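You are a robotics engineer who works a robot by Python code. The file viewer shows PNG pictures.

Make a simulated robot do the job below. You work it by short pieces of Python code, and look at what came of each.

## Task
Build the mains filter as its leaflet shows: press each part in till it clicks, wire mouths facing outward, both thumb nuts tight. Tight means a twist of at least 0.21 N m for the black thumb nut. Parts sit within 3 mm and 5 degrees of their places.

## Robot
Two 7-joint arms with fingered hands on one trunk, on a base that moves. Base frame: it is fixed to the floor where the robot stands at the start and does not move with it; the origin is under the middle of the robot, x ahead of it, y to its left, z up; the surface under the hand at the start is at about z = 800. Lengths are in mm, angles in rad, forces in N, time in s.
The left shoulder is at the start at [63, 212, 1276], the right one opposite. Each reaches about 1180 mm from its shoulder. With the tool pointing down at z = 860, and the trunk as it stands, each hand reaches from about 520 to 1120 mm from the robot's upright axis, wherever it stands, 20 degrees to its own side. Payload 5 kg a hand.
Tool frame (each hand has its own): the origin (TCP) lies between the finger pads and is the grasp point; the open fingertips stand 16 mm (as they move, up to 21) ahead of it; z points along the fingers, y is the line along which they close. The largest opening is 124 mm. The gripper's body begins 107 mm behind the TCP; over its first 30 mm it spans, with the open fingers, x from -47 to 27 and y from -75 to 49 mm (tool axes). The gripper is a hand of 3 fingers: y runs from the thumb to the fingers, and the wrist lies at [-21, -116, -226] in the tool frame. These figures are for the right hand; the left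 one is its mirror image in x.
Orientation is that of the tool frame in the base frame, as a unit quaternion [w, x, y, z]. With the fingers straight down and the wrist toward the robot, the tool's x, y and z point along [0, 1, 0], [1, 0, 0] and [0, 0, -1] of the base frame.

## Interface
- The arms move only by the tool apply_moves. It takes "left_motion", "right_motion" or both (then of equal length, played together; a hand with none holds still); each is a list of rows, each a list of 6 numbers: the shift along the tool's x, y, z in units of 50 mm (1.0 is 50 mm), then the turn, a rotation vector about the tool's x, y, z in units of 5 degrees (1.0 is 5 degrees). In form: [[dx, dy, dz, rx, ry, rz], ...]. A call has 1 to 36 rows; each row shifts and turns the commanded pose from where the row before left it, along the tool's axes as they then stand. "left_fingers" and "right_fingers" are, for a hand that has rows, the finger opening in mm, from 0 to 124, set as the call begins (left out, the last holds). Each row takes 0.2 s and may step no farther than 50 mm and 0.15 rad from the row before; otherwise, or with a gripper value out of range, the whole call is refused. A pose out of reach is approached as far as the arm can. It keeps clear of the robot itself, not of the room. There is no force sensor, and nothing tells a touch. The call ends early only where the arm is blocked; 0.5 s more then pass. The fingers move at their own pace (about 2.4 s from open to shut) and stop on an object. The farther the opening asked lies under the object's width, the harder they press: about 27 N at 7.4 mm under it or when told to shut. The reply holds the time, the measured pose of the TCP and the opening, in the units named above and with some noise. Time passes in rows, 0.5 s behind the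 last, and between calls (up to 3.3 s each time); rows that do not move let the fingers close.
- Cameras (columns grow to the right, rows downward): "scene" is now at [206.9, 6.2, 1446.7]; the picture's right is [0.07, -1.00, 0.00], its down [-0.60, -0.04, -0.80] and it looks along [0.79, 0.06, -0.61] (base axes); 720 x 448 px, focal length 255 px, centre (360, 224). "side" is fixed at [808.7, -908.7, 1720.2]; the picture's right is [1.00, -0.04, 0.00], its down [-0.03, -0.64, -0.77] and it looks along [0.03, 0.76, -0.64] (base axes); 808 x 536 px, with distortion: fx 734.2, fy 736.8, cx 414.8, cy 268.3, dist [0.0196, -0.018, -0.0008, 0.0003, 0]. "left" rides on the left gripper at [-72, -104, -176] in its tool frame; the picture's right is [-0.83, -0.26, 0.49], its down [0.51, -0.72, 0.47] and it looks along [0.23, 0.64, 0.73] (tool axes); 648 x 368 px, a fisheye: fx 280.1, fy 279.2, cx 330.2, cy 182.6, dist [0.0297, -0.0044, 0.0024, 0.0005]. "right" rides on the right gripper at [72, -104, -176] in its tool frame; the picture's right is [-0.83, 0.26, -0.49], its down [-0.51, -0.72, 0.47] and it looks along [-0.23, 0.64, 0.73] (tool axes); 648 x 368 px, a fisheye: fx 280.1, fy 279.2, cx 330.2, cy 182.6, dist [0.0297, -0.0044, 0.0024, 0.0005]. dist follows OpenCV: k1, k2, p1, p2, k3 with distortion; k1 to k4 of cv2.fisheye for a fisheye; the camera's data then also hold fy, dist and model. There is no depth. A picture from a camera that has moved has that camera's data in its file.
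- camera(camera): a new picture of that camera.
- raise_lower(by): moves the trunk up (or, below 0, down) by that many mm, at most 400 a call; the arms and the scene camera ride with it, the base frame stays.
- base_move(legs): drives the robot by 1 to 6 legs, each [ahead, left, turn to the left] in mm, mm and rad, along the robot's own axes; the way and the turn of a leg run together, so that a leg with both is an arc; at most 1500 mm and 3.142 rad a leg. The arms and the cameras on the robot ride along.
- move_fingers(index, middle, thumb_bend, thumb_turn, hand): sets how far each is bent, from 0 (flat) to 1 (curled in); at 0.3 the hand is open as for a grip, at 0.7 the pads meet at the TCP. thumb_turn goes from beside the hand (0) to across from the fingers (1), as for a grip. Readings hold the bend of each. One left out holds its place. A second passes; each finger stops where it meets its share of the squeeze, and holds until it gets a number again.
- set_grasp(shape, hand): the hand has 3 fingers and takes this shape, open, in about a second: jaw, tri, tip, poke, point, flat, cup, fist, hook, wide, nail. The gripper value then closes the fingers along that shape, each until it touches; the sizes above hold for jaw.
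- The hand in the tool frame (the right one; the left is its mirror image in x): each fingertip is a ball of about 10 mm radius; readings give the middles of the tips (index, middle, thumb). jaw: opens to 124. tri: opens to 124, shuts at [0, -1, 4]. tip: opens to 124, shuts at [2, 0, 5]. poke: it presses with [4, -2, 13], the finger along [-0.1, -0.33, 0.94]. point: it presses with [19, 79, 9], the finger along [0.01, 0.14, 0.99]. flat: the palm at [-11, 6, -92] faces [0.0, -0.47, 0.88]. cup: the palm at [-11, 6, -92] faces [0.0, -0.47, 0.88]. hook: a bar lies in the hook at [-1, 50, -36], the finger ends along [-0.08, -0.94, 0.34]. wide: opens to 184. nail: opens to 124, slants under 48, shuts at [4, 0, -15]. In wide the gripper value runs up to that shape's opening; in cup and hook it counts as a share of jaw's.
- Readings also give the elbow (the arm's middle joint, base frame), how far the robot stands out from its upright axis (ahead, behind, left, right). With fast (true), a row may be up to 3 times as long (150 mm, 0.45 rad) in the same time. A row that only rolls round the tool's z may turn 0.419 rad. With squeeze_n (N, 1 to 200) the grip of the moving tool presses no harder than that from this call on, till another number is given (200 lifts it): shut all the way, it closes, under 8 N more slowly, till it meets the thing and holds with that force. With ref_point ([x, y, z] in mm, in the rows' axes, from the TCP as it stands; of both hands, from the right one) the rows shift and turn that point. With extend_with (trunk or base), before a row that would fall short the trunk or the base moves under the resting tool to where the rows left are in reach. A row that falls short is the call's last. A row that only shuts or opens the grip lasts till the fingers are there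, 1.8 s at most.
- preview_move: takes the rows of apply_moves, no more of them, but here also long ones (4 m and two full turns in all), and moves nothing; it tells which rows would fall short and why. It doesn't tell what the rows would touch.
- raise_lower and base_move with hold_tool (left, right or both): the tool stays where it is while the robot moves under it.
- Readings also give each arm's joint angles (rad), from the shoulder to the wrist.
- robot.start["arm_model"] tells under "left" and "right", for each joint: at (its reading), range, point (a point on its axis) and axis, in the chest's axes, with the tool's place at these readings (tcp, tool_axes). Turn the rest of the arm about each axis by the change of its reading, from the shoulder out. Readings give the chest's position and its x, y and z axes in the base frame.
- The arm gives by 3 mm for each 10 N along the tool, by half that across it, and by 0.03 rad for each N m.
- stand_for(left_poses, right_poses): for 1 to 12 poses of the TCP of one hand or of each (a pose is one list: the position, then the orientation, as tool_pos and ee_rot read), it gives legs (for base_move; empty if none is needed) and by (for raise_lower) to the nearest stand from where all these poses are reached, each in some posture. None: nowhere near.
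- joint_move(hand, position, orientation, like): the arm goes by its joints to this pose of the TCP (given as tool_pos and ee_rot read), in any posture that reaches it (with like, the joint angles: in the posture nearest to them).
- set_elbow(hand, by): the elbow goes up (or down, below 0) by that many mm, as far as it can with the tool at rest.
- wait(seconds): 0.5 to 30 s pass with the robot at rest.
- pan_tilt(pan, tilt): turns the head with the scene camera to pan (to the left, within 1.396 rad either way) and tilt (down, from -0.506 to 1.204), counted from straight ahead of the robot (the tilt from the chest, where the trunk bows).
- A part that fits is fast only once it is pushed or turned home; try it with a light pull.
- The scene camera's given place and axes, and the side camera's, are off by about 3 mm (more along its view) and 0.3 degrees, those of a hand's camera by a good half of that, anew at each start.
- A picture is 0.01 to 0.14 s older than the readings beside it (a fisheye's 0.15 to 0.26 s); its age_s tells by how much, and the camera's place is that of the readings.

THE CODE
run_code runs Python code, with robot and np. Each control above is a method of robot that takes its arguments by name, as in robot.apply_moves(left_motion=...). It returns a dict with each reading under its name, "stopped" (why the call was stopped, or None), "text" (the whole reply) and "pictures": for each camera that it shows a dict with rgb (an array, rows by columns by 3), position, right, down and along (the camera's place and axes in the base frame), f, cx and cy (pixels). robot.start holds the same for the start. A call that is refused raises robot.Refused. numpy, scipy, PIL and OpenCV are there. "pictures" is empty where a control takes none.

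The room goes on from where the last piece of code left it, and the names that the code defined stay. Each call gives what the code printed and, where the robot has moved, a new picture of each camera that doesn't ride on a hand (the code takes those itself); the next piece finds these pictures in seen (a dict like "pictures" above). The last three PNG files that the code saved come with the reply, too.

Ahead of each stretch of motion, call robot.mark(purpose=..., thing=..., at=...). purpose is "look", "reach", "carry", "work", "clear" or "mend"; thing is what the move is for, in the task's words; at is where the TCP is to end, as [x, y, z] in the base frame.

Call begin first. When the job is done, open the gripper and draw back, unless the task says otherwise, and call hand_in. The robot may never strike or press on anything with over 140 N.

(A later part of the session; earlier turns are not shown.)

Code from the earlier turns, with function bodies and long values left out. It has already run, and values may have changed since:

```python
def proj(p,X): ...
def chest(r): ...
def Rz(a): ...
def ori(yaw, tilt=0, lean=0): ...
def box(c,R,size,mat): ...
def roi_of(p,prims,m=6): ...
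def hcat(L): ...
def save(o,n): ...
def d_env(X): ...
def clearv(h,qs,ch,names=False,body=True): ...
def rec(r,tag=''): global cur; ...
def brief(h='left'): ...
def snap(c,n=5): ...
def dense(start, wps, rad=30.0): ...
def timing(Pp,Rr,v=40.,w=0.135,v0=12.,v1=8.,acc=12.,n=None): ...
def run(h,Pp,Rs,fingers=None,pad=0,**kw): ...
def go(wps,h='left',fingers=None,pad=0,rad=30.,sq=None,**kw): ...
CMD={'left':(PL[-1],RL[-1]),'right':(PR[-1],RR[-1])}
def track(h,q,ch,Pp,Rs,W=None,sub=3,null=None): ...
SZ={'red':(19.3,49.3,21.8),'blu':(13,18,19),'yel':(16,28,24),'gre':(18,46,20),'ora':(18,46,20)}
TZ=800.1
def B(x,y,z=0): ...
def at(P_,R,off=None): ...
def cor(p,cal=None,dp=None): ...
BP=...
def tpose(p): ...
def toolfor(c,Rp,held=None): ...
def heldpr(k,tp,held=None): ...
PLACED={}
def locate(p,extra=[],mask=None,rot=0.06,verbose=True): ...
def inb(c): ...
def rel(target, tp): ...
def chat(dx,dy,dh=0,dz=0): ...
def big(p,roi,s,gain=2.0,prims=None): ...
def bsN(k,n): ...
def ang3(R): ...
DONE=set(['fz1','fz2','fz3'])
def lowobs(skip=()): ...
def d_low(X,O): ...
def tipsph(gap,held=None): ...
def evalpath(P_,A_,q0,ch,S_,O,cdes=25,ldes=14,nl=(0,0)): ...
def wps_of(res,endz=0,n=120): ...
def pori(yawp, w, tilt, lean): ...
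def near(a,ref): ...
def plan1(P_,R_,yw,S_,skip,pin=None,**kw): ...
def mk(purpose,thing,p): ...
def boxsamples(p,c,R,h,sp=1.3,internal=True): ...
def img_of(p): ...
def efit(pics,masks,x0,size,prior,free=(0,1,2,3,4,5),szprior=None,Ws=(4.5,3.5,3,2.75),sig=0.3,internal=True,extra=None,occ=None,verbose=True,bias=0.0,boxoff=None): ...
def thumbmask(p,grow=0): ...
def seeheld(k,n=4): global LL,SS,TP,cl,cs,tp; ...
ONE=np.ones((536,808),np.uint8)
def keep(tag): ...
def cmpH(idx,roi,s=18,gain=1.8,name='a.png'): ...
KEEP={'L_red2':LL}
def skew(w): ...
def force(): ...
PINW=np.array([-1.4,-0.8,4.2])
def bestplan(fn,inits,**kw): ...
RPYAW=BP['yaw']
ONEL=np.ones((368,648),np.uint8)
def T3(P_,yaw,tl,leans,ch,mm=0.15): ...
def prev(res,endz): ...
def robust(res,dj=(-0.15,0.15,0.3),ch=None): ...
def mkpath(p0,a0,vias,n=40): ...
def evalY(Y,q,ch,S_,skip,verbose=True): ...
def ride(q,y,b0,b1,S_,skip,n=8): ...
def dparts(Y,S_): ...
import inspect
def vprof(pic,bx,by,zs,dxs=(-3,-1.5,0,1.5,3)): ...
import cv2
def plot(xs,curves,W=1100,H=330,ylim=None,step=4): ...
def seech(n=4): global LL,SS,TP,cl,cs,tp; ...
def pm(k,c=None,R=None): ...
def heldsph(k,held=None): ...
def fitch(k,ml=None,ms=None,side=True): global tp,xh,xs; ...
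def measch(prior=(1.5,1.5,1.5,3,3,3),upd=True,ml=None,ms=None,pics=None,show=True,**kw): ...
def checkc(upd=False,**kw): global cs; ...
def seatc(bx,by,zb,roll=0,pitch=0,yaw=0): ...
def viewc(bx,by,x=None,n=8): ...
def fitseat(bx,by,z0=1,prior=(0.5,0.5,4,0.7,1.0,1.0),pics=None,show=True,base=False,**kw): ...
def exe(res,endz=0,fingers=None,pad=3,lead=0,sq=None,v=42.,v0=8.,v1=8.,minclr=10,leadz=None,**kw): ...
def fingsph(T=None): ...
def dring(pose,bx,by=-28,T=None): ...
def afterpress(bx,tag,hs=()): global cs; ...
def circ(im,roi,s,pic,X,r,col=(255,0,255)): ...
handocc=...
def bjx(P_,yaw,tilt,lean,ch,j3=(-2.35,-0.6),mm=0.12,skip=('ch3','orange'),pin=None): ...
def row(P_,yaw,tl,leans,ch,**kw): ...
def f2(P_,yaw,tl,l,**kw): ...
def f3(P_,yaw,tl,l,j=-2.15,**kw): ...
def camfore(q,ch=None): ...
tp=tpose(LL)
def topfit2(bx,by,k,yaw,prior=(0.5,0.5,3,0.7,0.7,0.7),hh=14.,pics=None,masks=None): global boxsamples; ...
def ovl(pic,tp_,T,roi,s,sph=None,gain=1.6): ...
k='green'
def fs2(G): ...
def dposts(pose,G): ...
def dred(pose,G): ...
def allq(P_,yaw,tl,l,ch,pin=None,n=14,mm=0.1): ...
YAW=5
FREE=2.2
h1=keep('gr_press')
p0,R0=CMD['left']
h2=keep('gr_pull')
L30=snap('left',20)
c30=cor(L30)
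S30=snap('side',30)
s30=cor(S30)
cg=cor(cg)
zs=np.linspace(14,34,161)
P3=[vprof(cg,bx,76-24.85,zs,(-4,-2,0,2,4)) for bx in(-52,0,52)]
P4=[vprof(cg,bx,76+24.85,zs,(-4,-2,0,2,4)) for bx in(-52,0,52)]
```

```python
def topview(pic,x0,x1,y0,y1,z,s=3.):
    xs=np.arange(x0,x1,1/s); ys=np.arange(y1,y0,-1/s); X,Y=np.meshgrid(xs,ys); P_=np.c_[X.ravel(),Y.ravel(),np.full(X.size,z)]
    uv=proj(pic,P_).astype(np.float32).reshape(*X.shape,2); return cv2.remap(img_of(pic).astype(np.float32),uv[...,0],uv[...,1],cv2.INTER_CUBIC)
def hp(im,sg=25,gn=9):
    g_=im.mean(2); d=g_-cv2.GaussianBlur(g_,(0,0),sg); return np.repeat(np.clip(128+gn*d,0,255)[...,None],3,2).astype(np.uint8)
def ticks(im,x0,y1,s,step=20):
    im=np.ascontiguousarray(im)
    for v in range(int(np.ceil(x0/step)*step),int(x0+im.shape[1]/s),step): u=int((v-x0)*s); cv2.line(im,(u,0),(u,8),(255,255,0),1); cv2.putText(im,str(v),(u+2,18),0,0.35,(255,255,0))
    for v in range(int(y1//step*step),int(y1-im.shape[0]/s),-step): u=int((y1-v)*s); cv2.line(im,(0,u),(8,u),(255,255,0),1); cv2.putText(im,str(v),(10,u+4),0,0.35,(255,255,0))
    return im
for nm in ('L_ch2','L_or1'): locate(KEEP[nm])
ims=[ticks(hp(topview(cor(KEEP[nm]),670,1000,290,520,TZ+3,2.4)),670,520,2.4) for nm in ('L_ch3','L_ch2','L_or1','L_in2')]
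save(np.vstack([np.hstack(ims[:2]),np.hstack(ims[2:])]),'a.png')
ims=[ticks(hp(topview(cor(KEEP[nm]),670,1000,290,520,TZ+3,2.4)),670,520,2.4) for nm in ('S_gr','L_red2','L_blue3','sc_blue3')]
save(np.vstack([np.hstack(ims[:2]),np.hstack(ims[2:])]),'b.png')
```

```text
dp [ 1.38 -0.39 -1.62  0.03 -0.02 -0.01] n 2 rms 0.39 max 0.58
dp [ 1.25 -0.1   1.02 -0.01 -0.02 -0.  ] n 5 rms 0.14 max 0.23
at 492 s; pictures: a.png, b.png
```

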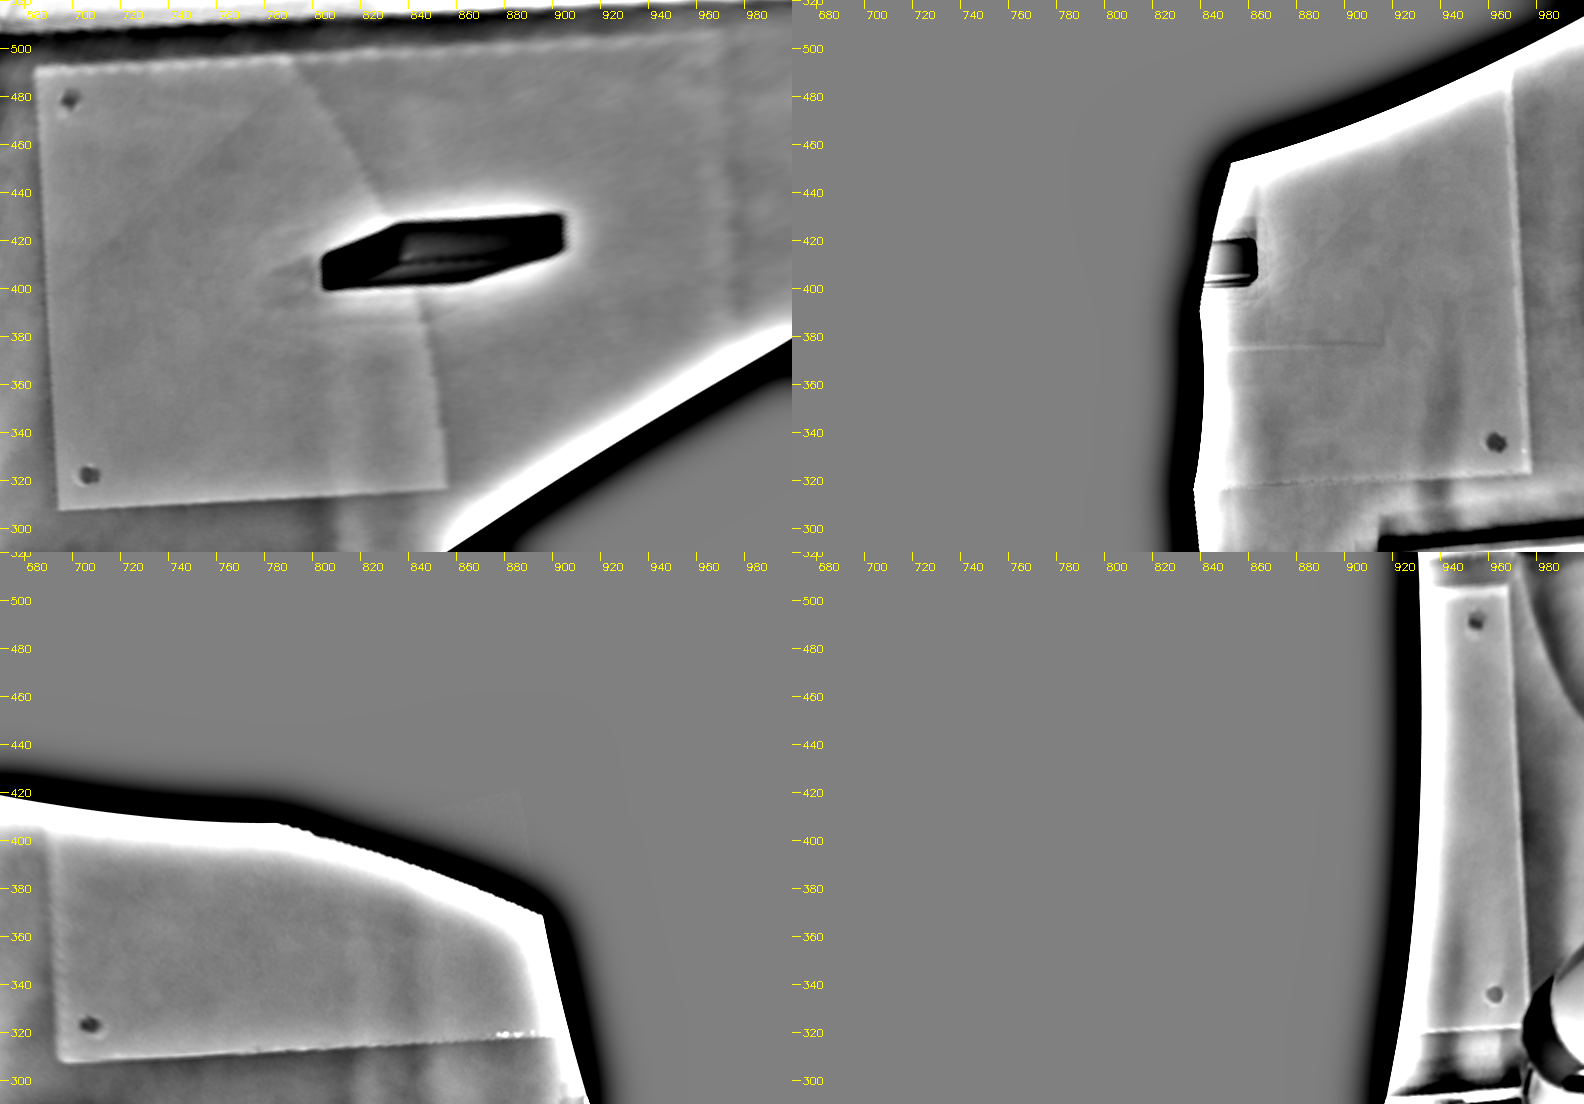

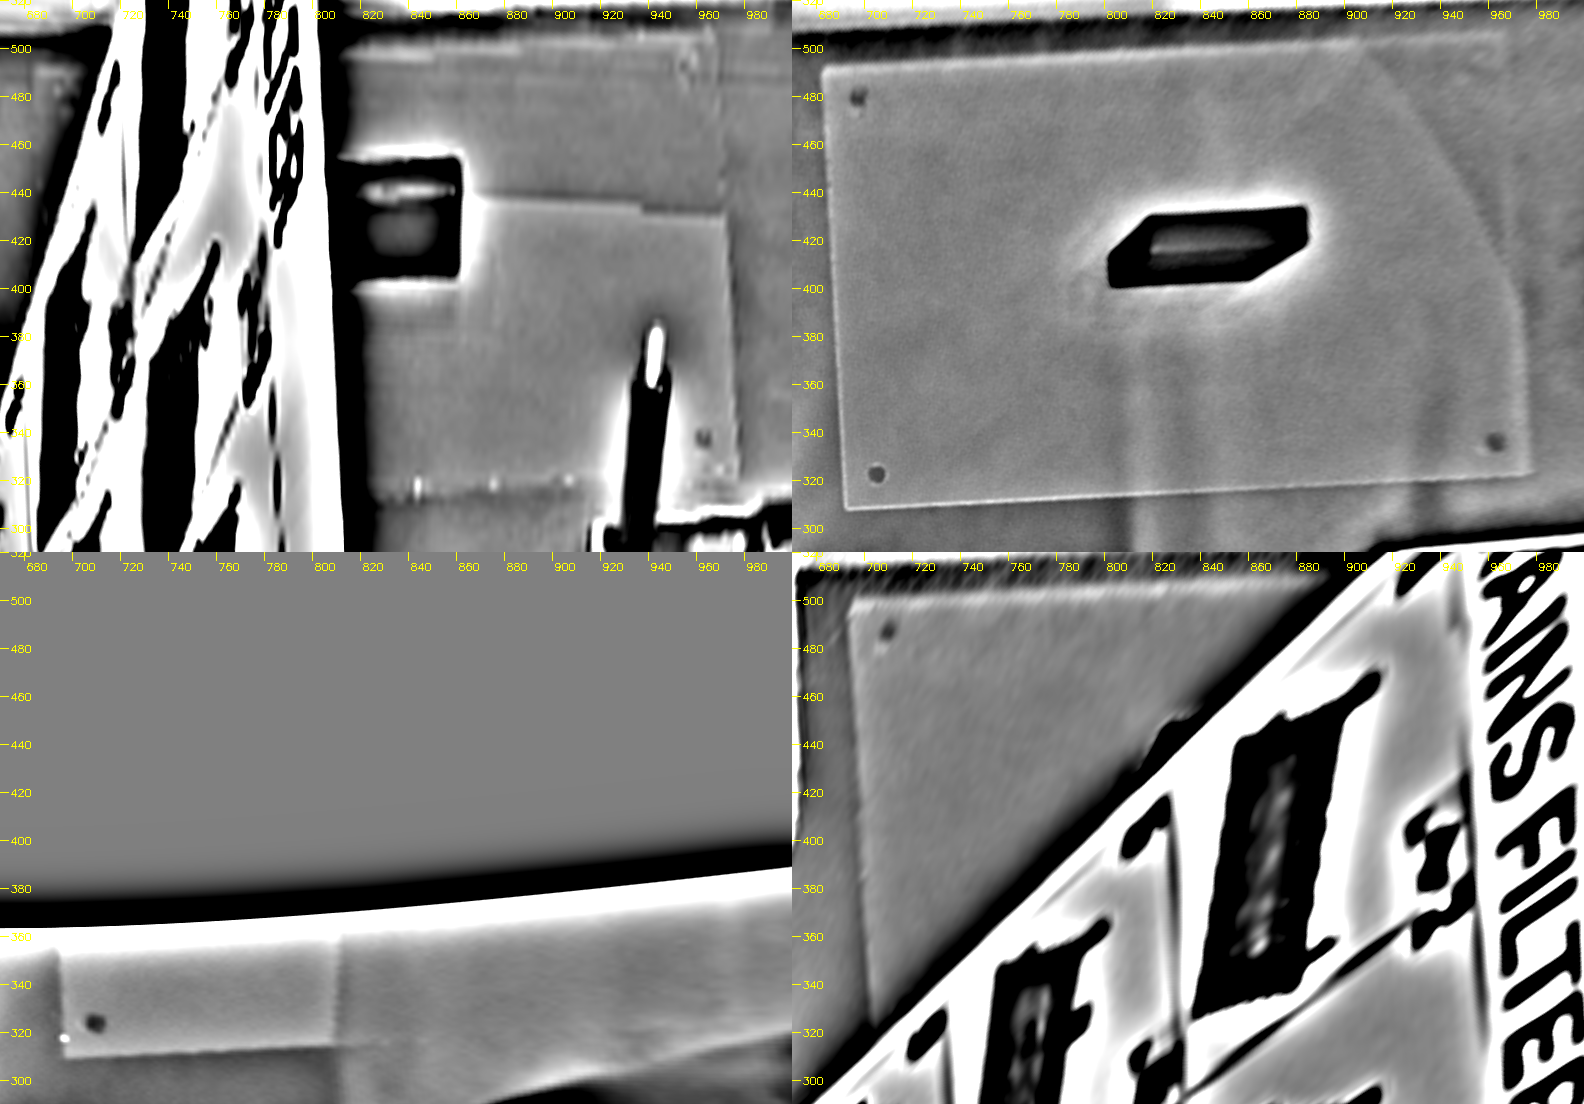

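```python
CV=dict(c=np.array([831.,407.,TZ]),yaw=2.9)
pics=[cor(KEEP[n]) for n in ('L_ch3','L_red2','S_gr')]
ims=[]
for p in pics:
    pr=[box([831,407.5,TZ+3+13.5],Rz(2.9),(60,14,27),'p')]; roi=roi_of(p,pr,8); s=int(min(520/(roi[2]-roi[0]),420/(roi[3]-roi[1]))); ims.append(big(p,roi,s,3,prims=pr))
save(hcat(ims),'a.png')
ch=chest(cur); leans=(-35,-25,-15,-8,0,8,15,25); print(leans)
for tl in (-2,):
    for yaw in (3,93,-87): print('pick',yaw,T3([831,407,TZ+24],yaw,tl,leans,ch))
    for yaw in (95,-85,5,185): print('place',yaw,T3(B(0,0,54+24),yaw,tl,leans,ch))
for dy in (-40,40,85):
    c2=chat(0,dy,0); print(dy,T3([831,407,TZ+24],3,-2,leans,c2),'|',T3(B(0,0,78),95,-2,leans,c2),'|',T3(B(0,0,78),-85,-2,leans,c2))
```

```text
(-35, -25, -15, -8, 0, 8, 15, 25)
pick 3 -16 -23   0  21  12  -8 -30   -
pick 93 -12  -7  -4  -9 -26 -38 -18  -2
pick -87   - -70 -73 -74 -75   -   -   -
place 95 -59 -37 -12   8  32  58  46  24
place -85  25  44  57  72  62  31   -   -
place 5  26  41  44  45  45  45  38  26
place 185   -   -   -   -   -   -   -   -
-40 -15 -23   0  21  19  -4 -30   - | -59 -38 -12   8  32  58  45  24 |  24  37  59  70  60  28   -   -
40 -15 -23   0  16  -3 -22 -39   - | -59 -38 -12   8  32  58  48  19 |  31  47  61  76  63  34   5   -
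85 -15 -23  -9 -16 -24 -40 -55   - |   - -38 -12   8  32  58  56   8 |  36  52  66  80  66  36   7   -
at 492 s; pictures: a.png
```

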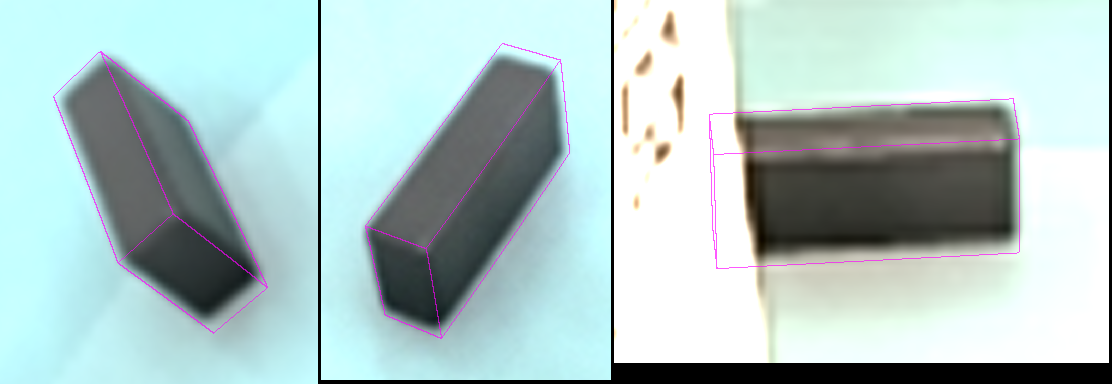

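```python
try:
    xh_,E,sd=efit(pics[:2],[ONEL,ONEL],np.r_[831,407.5,TZ+3+12.5,2.9+90,0,0],(12.5,57,25),[2,2,1,2,0.2,0.2],szprior=2,verbose=False); print(xh_,sd,[len(e) for e in E])
    ims=[]
    for p in pics:
        pr=[box(xh_[:3],Rz(xh_[3]),xh_[6:],'p')]; roi=roi_of(p,pr,8); s=int(min(520/(roi[2]-roi[0]),420/(roi[3]-roi[1]))); ims.append(big(p,roi,s,2,prims=pr))
    save(hcat(ims),'a.png')
except Exception as e: print('ERR',e)
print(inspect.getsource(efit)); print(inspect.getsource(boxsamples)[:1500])
```

```text
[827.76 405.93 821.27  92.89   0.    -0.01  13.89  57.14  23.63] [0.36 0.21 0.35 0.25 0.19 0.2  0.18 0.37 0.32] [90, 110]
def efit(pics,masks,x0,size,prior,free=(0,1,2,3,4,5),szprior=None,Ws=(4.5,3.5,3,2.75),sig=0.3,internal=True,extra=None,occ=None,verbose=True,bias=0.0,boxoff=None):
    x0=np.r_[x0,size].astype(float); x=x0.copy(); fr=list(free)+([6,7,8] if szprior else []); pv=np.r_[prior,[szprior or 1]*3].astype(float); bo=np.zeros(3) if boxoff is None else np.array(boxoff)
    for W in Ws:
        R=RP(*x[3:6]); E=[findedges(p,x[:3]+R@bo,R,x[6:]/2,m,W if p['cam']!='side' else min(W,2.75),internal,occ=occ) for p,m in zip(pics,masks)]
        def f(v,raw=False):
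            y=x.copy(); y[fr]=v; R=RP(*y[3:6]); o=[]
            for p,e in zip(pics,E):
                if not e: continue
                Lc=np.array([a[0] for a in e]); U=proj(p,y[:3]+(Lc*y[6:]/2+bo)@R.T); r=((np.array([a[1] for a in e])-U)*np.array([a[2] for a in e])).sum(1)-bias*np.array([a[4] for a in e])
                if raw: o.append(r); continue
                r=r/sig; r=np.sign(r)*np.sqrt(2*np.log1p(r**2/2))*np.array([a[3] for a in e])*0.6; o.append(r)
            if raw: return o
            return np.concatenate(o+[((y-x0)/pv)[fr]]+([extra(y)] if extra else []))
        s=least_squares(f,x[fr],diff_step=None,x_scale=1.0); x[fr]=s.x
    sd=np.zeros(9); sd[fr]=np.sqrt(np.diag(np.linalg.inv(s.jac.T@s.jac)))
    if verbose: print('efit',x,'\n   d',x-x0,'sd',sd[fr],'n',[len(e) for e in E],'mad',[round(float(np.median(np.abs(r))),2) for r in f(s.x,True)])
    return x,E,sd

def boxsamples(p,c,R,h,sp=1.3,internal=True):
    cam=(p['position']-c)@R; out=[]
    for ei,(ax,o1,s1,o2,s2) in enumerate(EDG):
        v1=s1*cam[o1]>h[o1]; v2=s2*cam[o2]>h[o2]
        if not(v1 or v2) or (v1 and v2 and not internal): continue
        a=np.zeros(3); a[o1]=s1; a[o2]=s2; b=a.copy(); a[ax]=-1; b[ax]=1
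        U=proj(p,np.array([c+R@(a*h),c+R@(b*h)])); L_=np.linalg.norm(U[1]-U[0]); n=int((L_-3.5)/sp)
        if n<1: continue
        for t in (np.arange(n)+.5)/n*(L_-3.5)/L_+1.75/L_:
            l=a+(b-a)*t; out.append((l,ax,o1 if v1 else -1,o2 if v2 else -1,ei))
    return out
at 492 s; pictures: a.png
```

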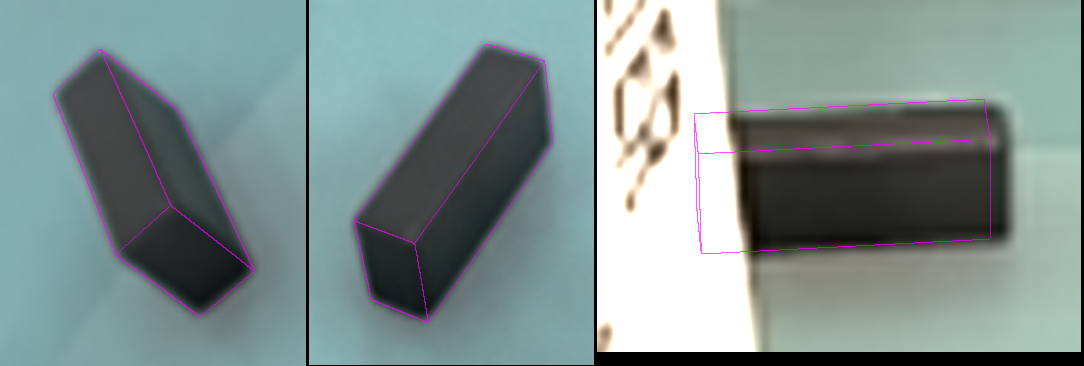

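```python
import inspect
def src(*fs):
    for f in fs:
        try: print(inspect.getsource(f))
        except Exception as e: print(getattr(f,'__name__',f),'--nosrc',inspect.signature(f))
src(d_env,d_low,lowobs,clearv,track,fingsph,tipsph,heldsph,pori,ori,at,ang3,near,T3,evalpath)
```

```text
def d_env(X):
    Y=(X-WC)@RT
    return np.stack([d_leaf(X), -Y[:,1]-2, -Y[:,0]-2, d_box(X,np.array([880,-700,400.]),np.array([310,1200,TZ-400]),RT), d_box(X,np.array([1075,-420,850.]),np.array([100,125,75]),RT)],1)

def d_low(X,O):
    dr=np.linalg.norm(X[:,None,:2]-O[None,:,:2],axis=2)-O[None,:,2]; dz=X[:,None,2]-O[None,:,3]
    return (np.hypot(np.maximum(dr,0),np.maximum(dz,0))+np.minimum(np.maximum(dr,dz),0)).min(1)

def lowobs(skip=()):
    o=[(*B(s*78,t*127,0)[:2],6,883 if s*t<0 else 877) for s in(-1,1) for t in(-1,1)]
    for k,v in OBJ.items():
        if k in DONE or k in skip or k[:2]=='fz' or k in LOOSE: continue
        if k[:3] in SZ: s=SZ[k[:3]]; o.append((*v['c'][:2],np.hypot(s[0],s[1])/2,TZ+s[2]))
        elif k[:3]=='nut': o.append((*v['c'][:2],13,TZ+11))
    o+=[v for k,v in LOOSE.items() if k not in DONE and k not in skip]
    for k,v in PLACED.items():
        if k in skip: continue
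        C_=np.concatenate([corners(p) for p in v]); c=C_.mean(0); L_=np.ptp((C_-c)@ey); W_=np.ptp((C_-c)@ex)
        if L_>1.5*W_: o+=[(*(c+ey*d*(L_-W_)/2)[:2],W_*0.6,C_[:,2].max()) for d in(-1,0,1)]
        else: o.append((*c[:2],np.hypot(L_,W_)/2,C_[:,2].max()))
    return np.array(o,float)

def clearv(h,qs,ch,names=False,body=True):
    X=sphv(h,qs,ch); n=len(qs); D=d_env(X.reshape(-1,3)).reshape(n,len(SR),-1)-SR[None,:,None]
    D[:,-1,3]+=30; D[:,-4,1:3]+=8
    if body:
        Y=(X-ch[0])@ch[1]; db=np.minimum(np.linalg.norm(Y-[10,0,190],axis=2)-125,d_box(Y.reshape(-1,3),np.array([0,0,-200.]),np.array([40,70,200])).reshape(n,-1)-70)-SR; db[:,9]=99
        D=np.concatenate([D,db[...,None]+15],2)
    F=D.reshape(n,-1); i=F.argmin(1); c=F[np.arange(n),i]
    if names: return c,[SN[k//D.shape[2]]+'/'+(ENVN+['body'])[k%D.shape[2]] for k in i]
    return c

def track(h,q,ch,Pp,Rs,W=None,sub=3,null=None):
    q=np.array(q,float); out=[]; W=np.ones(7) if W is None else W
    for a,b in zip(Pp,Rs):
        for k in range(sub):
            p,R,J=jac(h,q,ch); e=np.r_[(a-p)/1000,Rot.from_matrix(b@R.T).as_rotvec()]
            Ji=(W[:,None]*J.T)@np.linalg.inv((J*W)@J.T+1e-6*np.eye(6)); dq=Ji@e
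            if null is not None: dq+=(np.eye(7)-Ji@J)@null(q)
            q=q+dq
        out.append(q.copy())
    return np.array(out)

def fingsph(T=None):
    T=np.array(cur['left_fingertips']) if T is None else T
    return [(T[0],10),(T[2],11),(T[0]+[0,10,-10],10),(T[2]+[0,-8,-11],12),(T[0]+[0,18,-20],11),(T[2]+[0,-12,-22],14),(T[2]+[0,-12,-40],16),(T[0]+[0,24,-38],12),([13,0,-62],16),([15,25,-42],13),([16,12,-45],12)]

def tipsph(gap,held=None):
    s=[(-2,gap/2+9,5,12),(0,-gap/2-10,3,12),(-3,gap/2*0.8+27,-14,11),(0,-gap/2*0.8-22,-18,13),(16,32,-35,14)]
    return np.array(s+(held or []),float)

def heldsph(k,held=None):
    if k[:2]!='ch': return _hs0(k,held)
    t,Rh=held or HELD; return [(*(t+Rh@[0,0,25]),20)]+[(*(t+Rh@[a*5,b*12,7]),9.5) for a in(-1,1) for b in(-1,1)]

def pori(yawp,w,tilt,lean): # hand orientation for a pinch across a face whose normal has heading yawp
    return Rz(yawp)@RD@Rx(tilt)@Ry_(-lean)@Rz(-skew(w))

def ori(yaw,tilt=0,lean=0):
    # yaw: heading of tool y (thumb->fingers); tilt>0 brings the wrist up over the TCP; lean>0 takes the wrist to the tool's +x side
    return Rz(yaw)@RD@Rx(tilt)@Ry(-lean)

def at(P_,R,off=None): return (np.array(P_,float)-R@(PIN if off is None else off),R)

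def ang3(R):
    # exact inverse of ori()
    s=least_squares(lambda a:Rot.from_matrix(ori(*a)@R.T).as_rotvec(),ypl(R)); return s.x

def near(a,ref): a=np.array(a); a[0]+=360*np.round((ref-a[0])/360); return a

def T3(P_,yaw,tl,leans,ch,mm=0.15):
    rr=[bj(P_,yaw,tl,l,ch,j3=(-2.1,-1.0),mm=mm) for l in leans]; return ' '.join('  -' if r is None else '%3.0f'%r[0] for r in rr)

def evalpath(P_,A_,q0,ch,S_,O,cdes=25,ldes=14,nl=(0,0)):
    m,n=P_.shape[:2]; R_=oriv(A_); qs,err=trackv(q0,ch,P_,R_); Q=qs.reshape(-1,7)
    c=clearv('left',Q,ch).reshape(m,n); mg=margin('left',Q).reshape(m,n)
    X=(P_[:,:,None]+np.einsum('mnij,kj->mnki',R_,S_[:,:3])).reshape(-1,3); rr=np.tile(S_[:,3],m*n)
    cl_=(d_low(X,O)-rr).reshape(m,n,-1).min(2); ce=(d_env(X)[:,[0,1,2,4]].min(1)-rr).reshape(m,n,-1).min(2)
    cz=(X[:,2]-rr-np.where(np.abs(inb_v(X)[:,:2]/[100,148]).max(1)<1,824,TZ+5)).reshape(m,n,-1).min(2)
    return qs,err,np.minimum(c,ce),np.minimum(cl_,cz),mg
at 492 s; pictures: none, as the robot has not moved
```

```python
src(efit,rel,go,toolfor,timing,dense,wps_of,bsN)
S0=snap('side',6); C0=snap('scene',4); L0=snap('left',4)
save(S0['rgb'],'a.png'); save(C0['rgb'],'b.png'); save(L0['rgb'],'c.png')
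```

```text
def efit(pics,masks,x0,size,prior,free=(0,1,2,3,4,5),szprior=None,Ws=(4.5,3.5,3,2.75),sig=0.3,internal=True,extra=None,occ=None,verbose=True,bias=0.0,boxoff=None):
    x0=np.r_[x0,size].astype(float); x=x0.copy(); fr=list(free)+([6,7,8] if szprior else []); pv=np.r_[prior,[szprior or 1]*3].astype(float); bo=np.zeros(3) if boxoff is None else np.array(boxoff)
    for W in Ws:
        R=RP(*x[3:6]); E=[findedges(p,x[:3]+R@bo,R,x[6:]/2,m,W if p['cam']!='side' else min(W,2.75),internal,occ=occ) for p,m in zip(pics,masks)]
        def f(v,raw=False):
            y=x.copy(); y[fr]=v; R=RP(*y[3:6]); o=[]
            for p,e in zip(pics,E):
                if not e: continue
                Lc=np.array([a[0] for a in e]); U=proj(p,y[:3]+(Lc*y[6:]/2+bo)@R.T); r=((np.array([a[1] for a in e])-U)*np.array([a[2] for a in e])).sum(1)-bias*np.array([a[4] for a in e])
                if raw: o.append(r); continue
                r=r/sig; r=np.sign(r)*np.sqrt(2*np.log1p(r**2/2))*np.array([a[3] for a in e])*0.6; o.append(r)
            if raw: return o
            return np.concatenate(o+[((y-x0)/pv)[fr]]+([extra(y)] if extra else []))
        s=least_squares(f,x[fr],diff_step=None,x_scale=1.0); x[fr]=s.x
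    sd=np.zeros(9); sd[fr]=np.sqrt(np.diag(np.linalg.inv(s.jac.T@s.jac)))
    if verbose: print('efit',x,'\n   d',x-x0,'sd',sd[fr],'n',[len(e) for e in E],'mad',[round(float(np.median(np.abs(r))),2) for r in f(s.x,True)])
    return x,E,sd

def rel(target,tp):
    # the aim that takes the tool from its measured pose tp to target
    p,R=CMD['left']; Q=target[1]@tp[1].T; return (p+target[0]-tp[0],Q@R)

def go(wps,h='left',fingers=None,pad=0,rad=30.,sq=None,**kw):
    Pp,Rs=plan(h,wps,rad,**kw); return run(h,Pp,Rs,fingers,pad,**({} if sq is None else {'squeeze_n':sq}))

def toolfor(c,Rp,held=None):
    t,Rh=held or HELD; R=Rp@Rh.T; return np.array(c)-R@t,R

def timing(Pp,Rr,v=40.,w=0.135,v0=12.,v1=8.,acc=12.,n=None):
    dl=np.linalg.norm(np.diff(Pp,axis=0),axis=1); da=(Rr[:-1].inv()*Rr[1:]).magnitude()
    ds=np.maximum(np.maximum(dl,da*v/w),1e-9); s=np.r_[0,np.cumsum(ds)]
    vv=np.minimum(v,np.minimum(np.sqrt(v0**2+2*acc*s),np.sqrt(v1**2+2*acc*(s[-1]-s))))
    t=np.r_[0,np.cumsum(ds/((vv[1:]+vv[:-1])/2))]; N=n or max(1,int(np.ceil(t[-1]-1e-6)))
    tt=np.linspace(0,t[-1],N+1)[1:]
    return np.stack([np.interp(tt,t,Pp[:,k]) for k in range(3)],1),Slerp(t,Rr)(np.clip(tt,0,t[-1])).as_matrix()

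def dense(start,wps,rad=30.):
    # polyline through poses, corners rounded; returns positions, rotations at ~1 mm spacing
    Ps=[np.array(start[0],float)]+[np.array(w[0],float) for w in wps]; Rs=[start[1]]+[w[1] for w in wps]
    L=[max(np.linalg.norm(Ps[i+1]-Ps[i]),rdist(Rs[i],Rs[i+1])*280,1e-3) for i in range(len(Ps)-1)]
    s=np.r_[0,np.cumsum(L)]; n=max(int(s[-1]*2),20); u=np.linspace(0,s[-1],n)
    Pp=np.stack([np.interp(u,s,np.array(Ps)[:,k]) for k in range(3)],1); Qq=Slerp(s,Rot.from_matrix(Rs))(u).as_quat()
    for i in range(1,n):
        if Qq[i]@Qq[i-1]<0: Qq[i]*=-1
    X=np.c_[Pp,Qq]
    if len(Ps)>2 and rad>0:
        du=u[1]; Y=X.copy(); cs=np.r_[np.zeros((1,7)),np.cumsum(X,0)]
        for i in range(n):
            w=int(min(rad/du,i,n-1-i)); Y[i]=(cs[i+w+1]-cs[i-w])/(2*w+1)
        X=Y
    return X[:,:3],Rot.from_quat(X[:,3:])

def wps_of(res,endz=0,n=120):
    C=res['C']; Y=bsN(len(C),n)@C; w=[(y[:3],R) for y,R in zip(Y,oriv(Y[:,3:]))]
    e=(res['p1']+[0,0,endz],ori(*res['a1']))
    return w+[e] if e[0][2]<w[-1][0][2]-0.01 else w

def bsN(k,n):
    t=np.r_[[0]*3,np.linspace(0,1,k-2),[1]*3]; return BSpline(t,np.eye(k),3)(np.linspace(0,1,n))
at 492 s; pictures: a.png, b.png, c.png
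```

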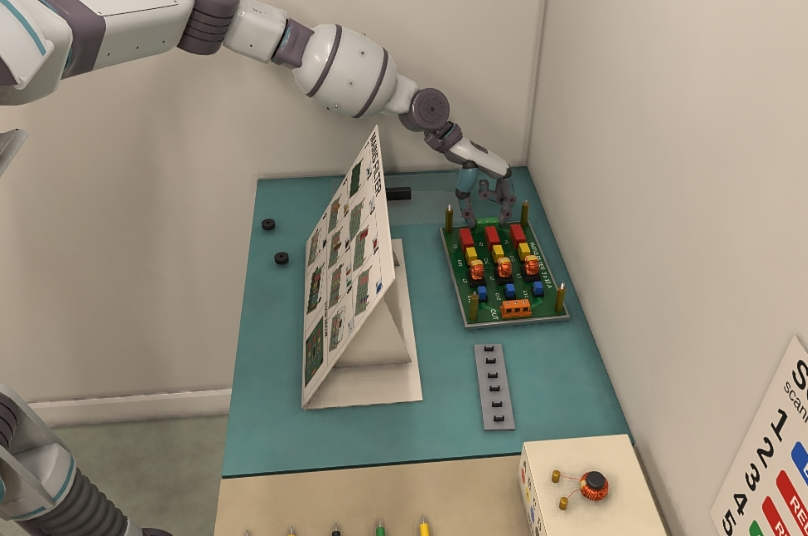

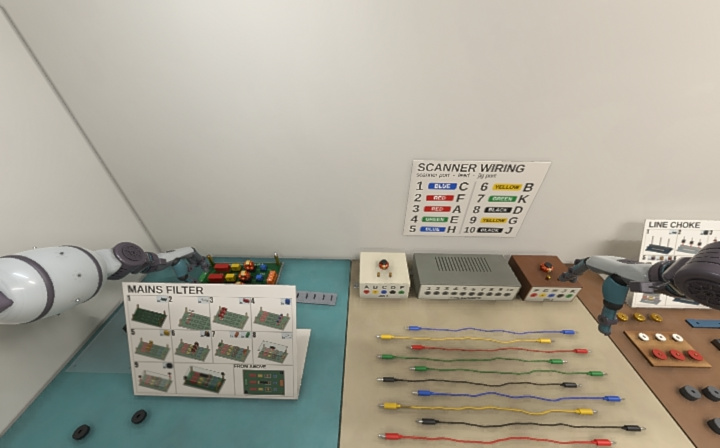

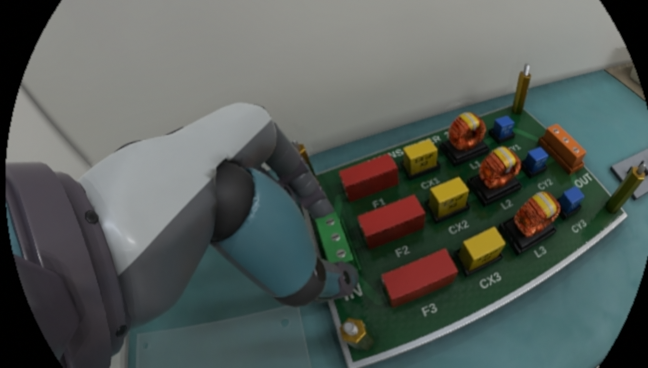

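```python
print(tp[0],CMD['left'][0],force(),FREE,YAW)
Rp_=pori(3,57,-2,-7); Pk=np.array([830.5,407.2,TZ+21.3])
print(ang3(Rp_),at(Pk,Rp_,PINW)[0],skew(57))
S_=tipsph(50)
fn=lambda **kw: plan1(Pk,Rp_,3,S_,('green','IN','handle'),pin=PINW,up=(50,45),gens=30,nv=1,cdes=24,**kw)
res=bestplan(fn,[np.r_[5,5,0,0,10,0,0,0],np.r_[20,20,0,20,20,0,0,0]])
robust(res); prev(res,45)
```

```text
[1012.41  282.05  836.04] [1014.24  282.5   834.88] -3.4747719218203965 2.2 5
[ 3. -2. -7.] [831.1  408.11 827.57] 0.0
cost 484 len 332 zmax 892 | clr min 23 end 24 low 17 | margin 0.67 J6max -0.21 | qend [ 1.28  1.52 -1.82  1.5   1.07 -0.21  0.46]
cost 484 len 331 zmax 891 | clr min 23 end 24 low 18 | margin 0.67 J6max -0.21 | qend [ 1.28  1.52 -1.82  1.5   1.07 -0.21  0.46]
[[1014.  282.  835.    5.   -2.   18.]
 [1010.  287.  890.    5.   -1.   17.]
 [ 993.  304.  891.    5.   -0.   16.]
 [ 966.  328.  889.    5.    1.   14.]
 [ 934.  354.  888.    5.    1.   11.]
 [ 901.  376.  888.    5.    1.    6.]
 [ 871.  392.  890.    4.    0.    1.]
 [ 847.  403.  889.    4.   -1.   -4.]
 [ 833.  408.  881.    3.   -2.   -7.]]
c [25. 55. 57. 59. 62. 65. 65. 63. 60. 56. 53. 49. 45. 42. 38. 35. 32. 30. 28. 25. 24. 24. 24. 23. 24. 24. 25. 25. 26. 26. 27. 28. 28. 29. 29. 24.]
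low [-5. 21. 23. 25. 25. 23. 21. 19. 18. 19. 21. 26. 32. 39. 47. 56. 63. 63. 63. 64. 64. 65. 65. 66. 66. 67. 67. 67. 66. 65. 63. 61. 58. 54. 49.  4.]
-0.15 [27. 58. 59. 62. 64. 67. 66. 63. 60. 56. 53. 49. 45. 42. 38. 35. 32. 30. 28. 25. 24. 24. 24. 23. 24. 24. 25. 25. 26. 26. 27. 28. 28. 28. 29. 24.]
0.15 [24. 53. 55. 57. 60. 63. 65. 62. 59. 56. 52. 49. 45. 41. 38. 35. 32. 29. 27. 25. 24. 24. 23. 23. 24. 24. 25. 25. 26. 26. 27. 28. 28. 28. 29. 24.]
0.3 [22. 50. 52. 54. 57. 61. 64. 63. 60. 56. 52. 49. 45. 42. 38. 35. 32. 29. 27. 25. 24. 24. 23. 23. 23. 24. 24. 25. 26. 26. 27. 28. 28. 28. 29. 24.]
10 every row is in reach
left fingertips at the last pose, as now bent (base frame): [[857.0, 410.0, 869.0], [824.0, 412.0, 945.0], [797.0, 407.0, 868.0]]
at 492 s; pictures: scene, side
```

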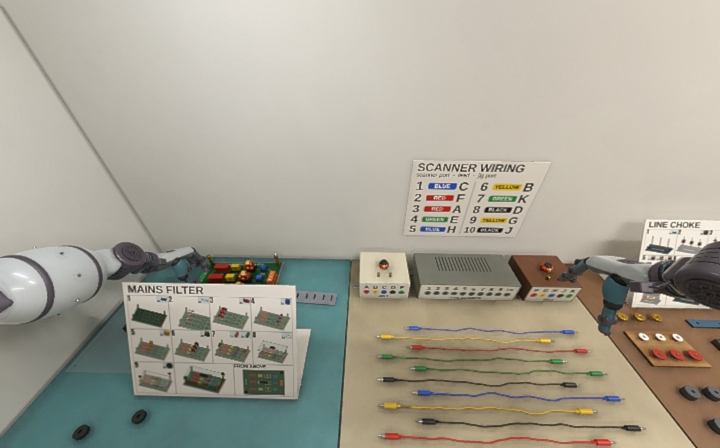

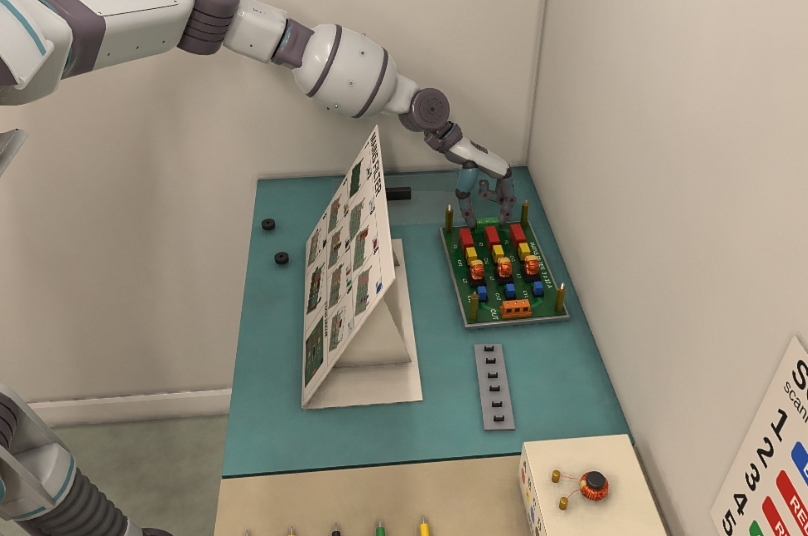

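```python
qk=res['qs'][-1]; pk=res['p1']; ak=res['a1']; ch=chest(cur)
def covpts(n=14):
    xs=np.linspace(-142,142,2*n); ys=np.linspace(-92,92,n)
    return np.array([(x,y,0) for x in xs for y in ys])
CP=covpts()
def covclear(Y,cvh):
    # cvh: cover pose (centre of underside) in the tool frame
    t,Rh=cvh; out=[]; O=lowobs(('handle',))
    for y in Y:
        R=ori(*y[3:]); X=y[:3]+(t+CP@Rh.T)@R.T; D=d_env(X)
        out.append((D[:,0].min(),D[:,1].min(),D[:,2].min(),d_low(X,O).min(),X[:,2].min()))
    return np.array(out)
Rk=ori(*ak); cvh=(Rk.T@(np.array([830.5,407.2,TZ])-pk),Rk.T@Rz(2.9))
seat=B(0,0,0)*[1,1,0]+[0,0,869.5]; ps,Rs_=toolfor(seat,Rz(5.2-90),cvh); as_=ang3(Rs_); print(ps,as_)
vias=[np.r_[pk+[0,-1,40],ak],np.r_[pk+[8,-4,85],ak],np.r_[880,385,938,-3,-2,-7],np.r_[945,330,940,-25,-2,-7],np.r_[990,250,938,-62,-2,-7],np.r_[ps+[-4,25,36],as_+[2,0,0]],np.r_[ps+[0,0,24],as_]]
C,Y=mkpath(pk,ak,vias,30); qs,c,cl_=evalY(Y,qk,ch,tipsph(57),('handle',)); print(np.c_[Y,covclear(Y,cvh),qs[:,2:]].round(1))
```

```text
[1023.06  154.93  895.16] [-84.7  -2.   -7. ]
 c [24. 28. 30. 30. 30. 31. 31. 32. 33. 33. 30. 28. 25. 23. 21. 20. 20. 20. 22. 25. 29. 34. 40. 48. 57. 67. 69. 67. 65. 60.]
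 low [  4.  24.  40.  54.  66.  75.  84.  91.  97. 102. 103.  97.  90.  83.  75.  69.  63.  59.  58.  59.  52.  47.  45.  46.  52.  61.  59.  54.  50.  45.]
 mg 0.59 err 1.0 [ 1.39  1.04 -1.53  1.09  2.26 -1.14 -1.74]
[[ 831.1  408.1  827.6    3.    -2.    -7.    59.7   14.1  166.    30.9  801.9   -1.8    1.5    1.1   -0.2    0.5]
 [ 831.5  407.5  846.7    3.    -2.    -7.    53.5   14.7  165.6   30.2  821.1   -1.8    1.5    1.1   -0.2    0.4]
 [ 832.6  406.8  863.1    3.    -2.    -7.    49.    15.3  164.5   28.9  837.5   -1.8    1.6    1.2   -0.3    0.4]
 [ 834.4  405.9  877.     2.9   -2.    -7.    45.9   16.1  162.5   30.3  851.4   -1.8    1.6    1.2   -0.3    0.3]
 [ 837.1  404.7  888.8    2.7   -2.    -7.    43.7   17.   159.7   35.1  863.1   -1.8    1.6    1.2   -0.3    0.3]
 [ 840.5  403.2  898.7    2.4   -2.    -7.    42.1   17.9  155.8   33.   873.1   -1.8    1.6    1.2   -0.4    0.3]
 [ 844.8  401.3  907.1    1.9   -2.    -7.    40.8   18.9  150.9   30.5  881.5   -1.7    1.6    1.3   -0.4    0.2]
 [ 850.   398.9  914.3    1.2   -2.    -7.    39.9   20.   144.9   27.4  888.6   -1.7    1.6    1.3   -0.4    0.2]
 [ 856.   396.   920.3    0.3   -2.    -7.    39.2   21.   137.7   25.4  894.7   -1.7    1.6    1.3   -0.4    0.2]
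 [ 862.8  392.3  925.3   -0.8   -2.    -7.    38.9   22.2  129.4   24.4  899.6   -1.7    1.6    1.4   -0.4    0.1]
 [ 870.3  387.9  929.4   -2.4   -2.    -7.    39.2   23.4  120.    23.6  903.7   -1.7    1.6    1.4   -0.4    0. ]
 [ 878.7  382.7  932.5   -4.3   -2.    -7.    40.1   24.7  109.4   24.5  906.9   -1.7    1.6    1.5   -0.4   -0. ]
 [ 887.7  376.4  935.    -6.7   -2.    -7.    41.8   26.2   97.9   26.3  909.3   -1.7    1.6    1.5   -0.4   -0.1]
 [ 897.4  369.1  936.8   -9.5   -2.    -7.    44.4   27.9   85.6   28.1  911.1   -1.7    1.5    1.6   -0.4   -0.2]
 [ 907.5  360.7  938.   -12.8   -2.    -7.    48.    30.1   72.9   29.3  912.3   -1.7    1.5    1.7   -0.5   -0.3]
 [ 917.7  351.5  938.8  -16.6   -2.    -7.    52.7   32.8   60.3   30.1  913.1   -1.7    1.5    1.8   -0.5   -0.5]
 [ 927.9  341.4  939.2  -20.8   -2.    -7.    58.3   36.2   48.3   30.5  913.5   -1.7    1.5    1.9   -0.5   -0.6]
 [ 937.8  330.4  939.3  -25.5   -2.    -7.    64.9   40.5   37.4   30.7  913.7   -1.6    1.4    2.    -0.5   -0.7]
 [ 947.3  318.7  939.3  -30.6   -2.    -7.    72.5   46.    28.2   30.7  913.6   -1.6    1.4    2.    -0.6   -0.9]
 [ 956.1  306.3  939.2  -36.1   -2.    -7.    81.    53.1   21.    30.5  913.5   -1.6    1.4    2.1   -0.6   -1. ]
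 [ 964.6  293.1  938.9  -41.9   -2.    -7.    90.5   62.2   16.    30.2  913.2   -1.6    1.3    2.2   -0.7   -1.1]
 [ 972.7  279.1  938.4  -47.9   -2.    -7.    97.    73.7   13.3   29.7  912.7   -1.6    1.3    2.2   -0.8   -1.3]
 [ 980.5  264.4  937.7  -53.9   -2.    -7.    98.    87.7   12.6   29.1  912.1   -1.6    1.3    2.2   -0.8   -1.4]
 [ 988.2  249.   936.8  -59.8   -2.    -7.    99.7  104.4   13.7   28.2  911.2   -1.5    1.2    2.3   -0.9   -1.4]
 [ 995.8  232.8  935.7  -65.6   -2.    -7.   102.4  123.4   16.3   27.   910.    -1.5    1.2    2.3   -1.    -1.5]
 [1003.1  216.3  934.1  -71.1   -2.    -7.   106.   144.2   19.8   25.4  908.4   -1.5    1.2    2.3   -1.    -1.6]
 [1009.8  199.8  931.9  -75.9   -2.    -7.   110.   165.7   23.9   23.2  906.2   -1.5    1.1    2.3   -1.1   -1.6]
 [1015.6  183.8  928.8  -80.    -2.    -7.   113.9  186.8   27.8   20.1  903.1   -1.5    1.1    2.3   -1.1   -1.7]
 [1020.1  168.7  924.6  -83.    -2.    -7.   117.2  206.2   31.1   16.   899.    -1.5    1.1    2.3   -1.1   -1.7]
 [1023.1  154.9  919.2  -84.7   -2.    -7.   118.5  222.6   33.    10.5  893.5   -1.5    1.1    2.3   -1.1   -1.7]]
at 492 s; pictures: none, as the robot has not moved
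```

```python
mk('reach','clear cover',res['p1'])
r=exe(res,endz=45,fingers=49.5,leadz=(-1,-1),pad=2); YAW=3
cl=cor(snap('left',6)); cs=cor(snap('side',8)); tp=tpose(cl); print(tp[0],ang3(tp[1]),CMD['left'][0])
KEEP['L_cv']=cl; KEEP['S_cv']=cs
save(big(cl,(0,0,648,368),2,gain=1.5),'a.png')
```

```text
rows 10 minclr 23 bulge/Lwall margin 0.69 dq 0.24 pred [ 1.33  1.58 -1.78  1.56  1.18 -0.29  0.33]
t 495.2 stop None | left [828.4, 408.8, 874.5] gap 49.9 q [ 1.26  1.58 -1.72  1.56  1.2  -0.29  0.31] E [345.5, 350.9, 1351.7] clr 28 bulge/Lwall chest [305.2, -341.2, 1372.2]
[828.01 408.38 875.21] [ 2.71 -1.86 -7.06] [831.1  408.11 872.57]
at 495 s; pictures: scene, side, a.png
```

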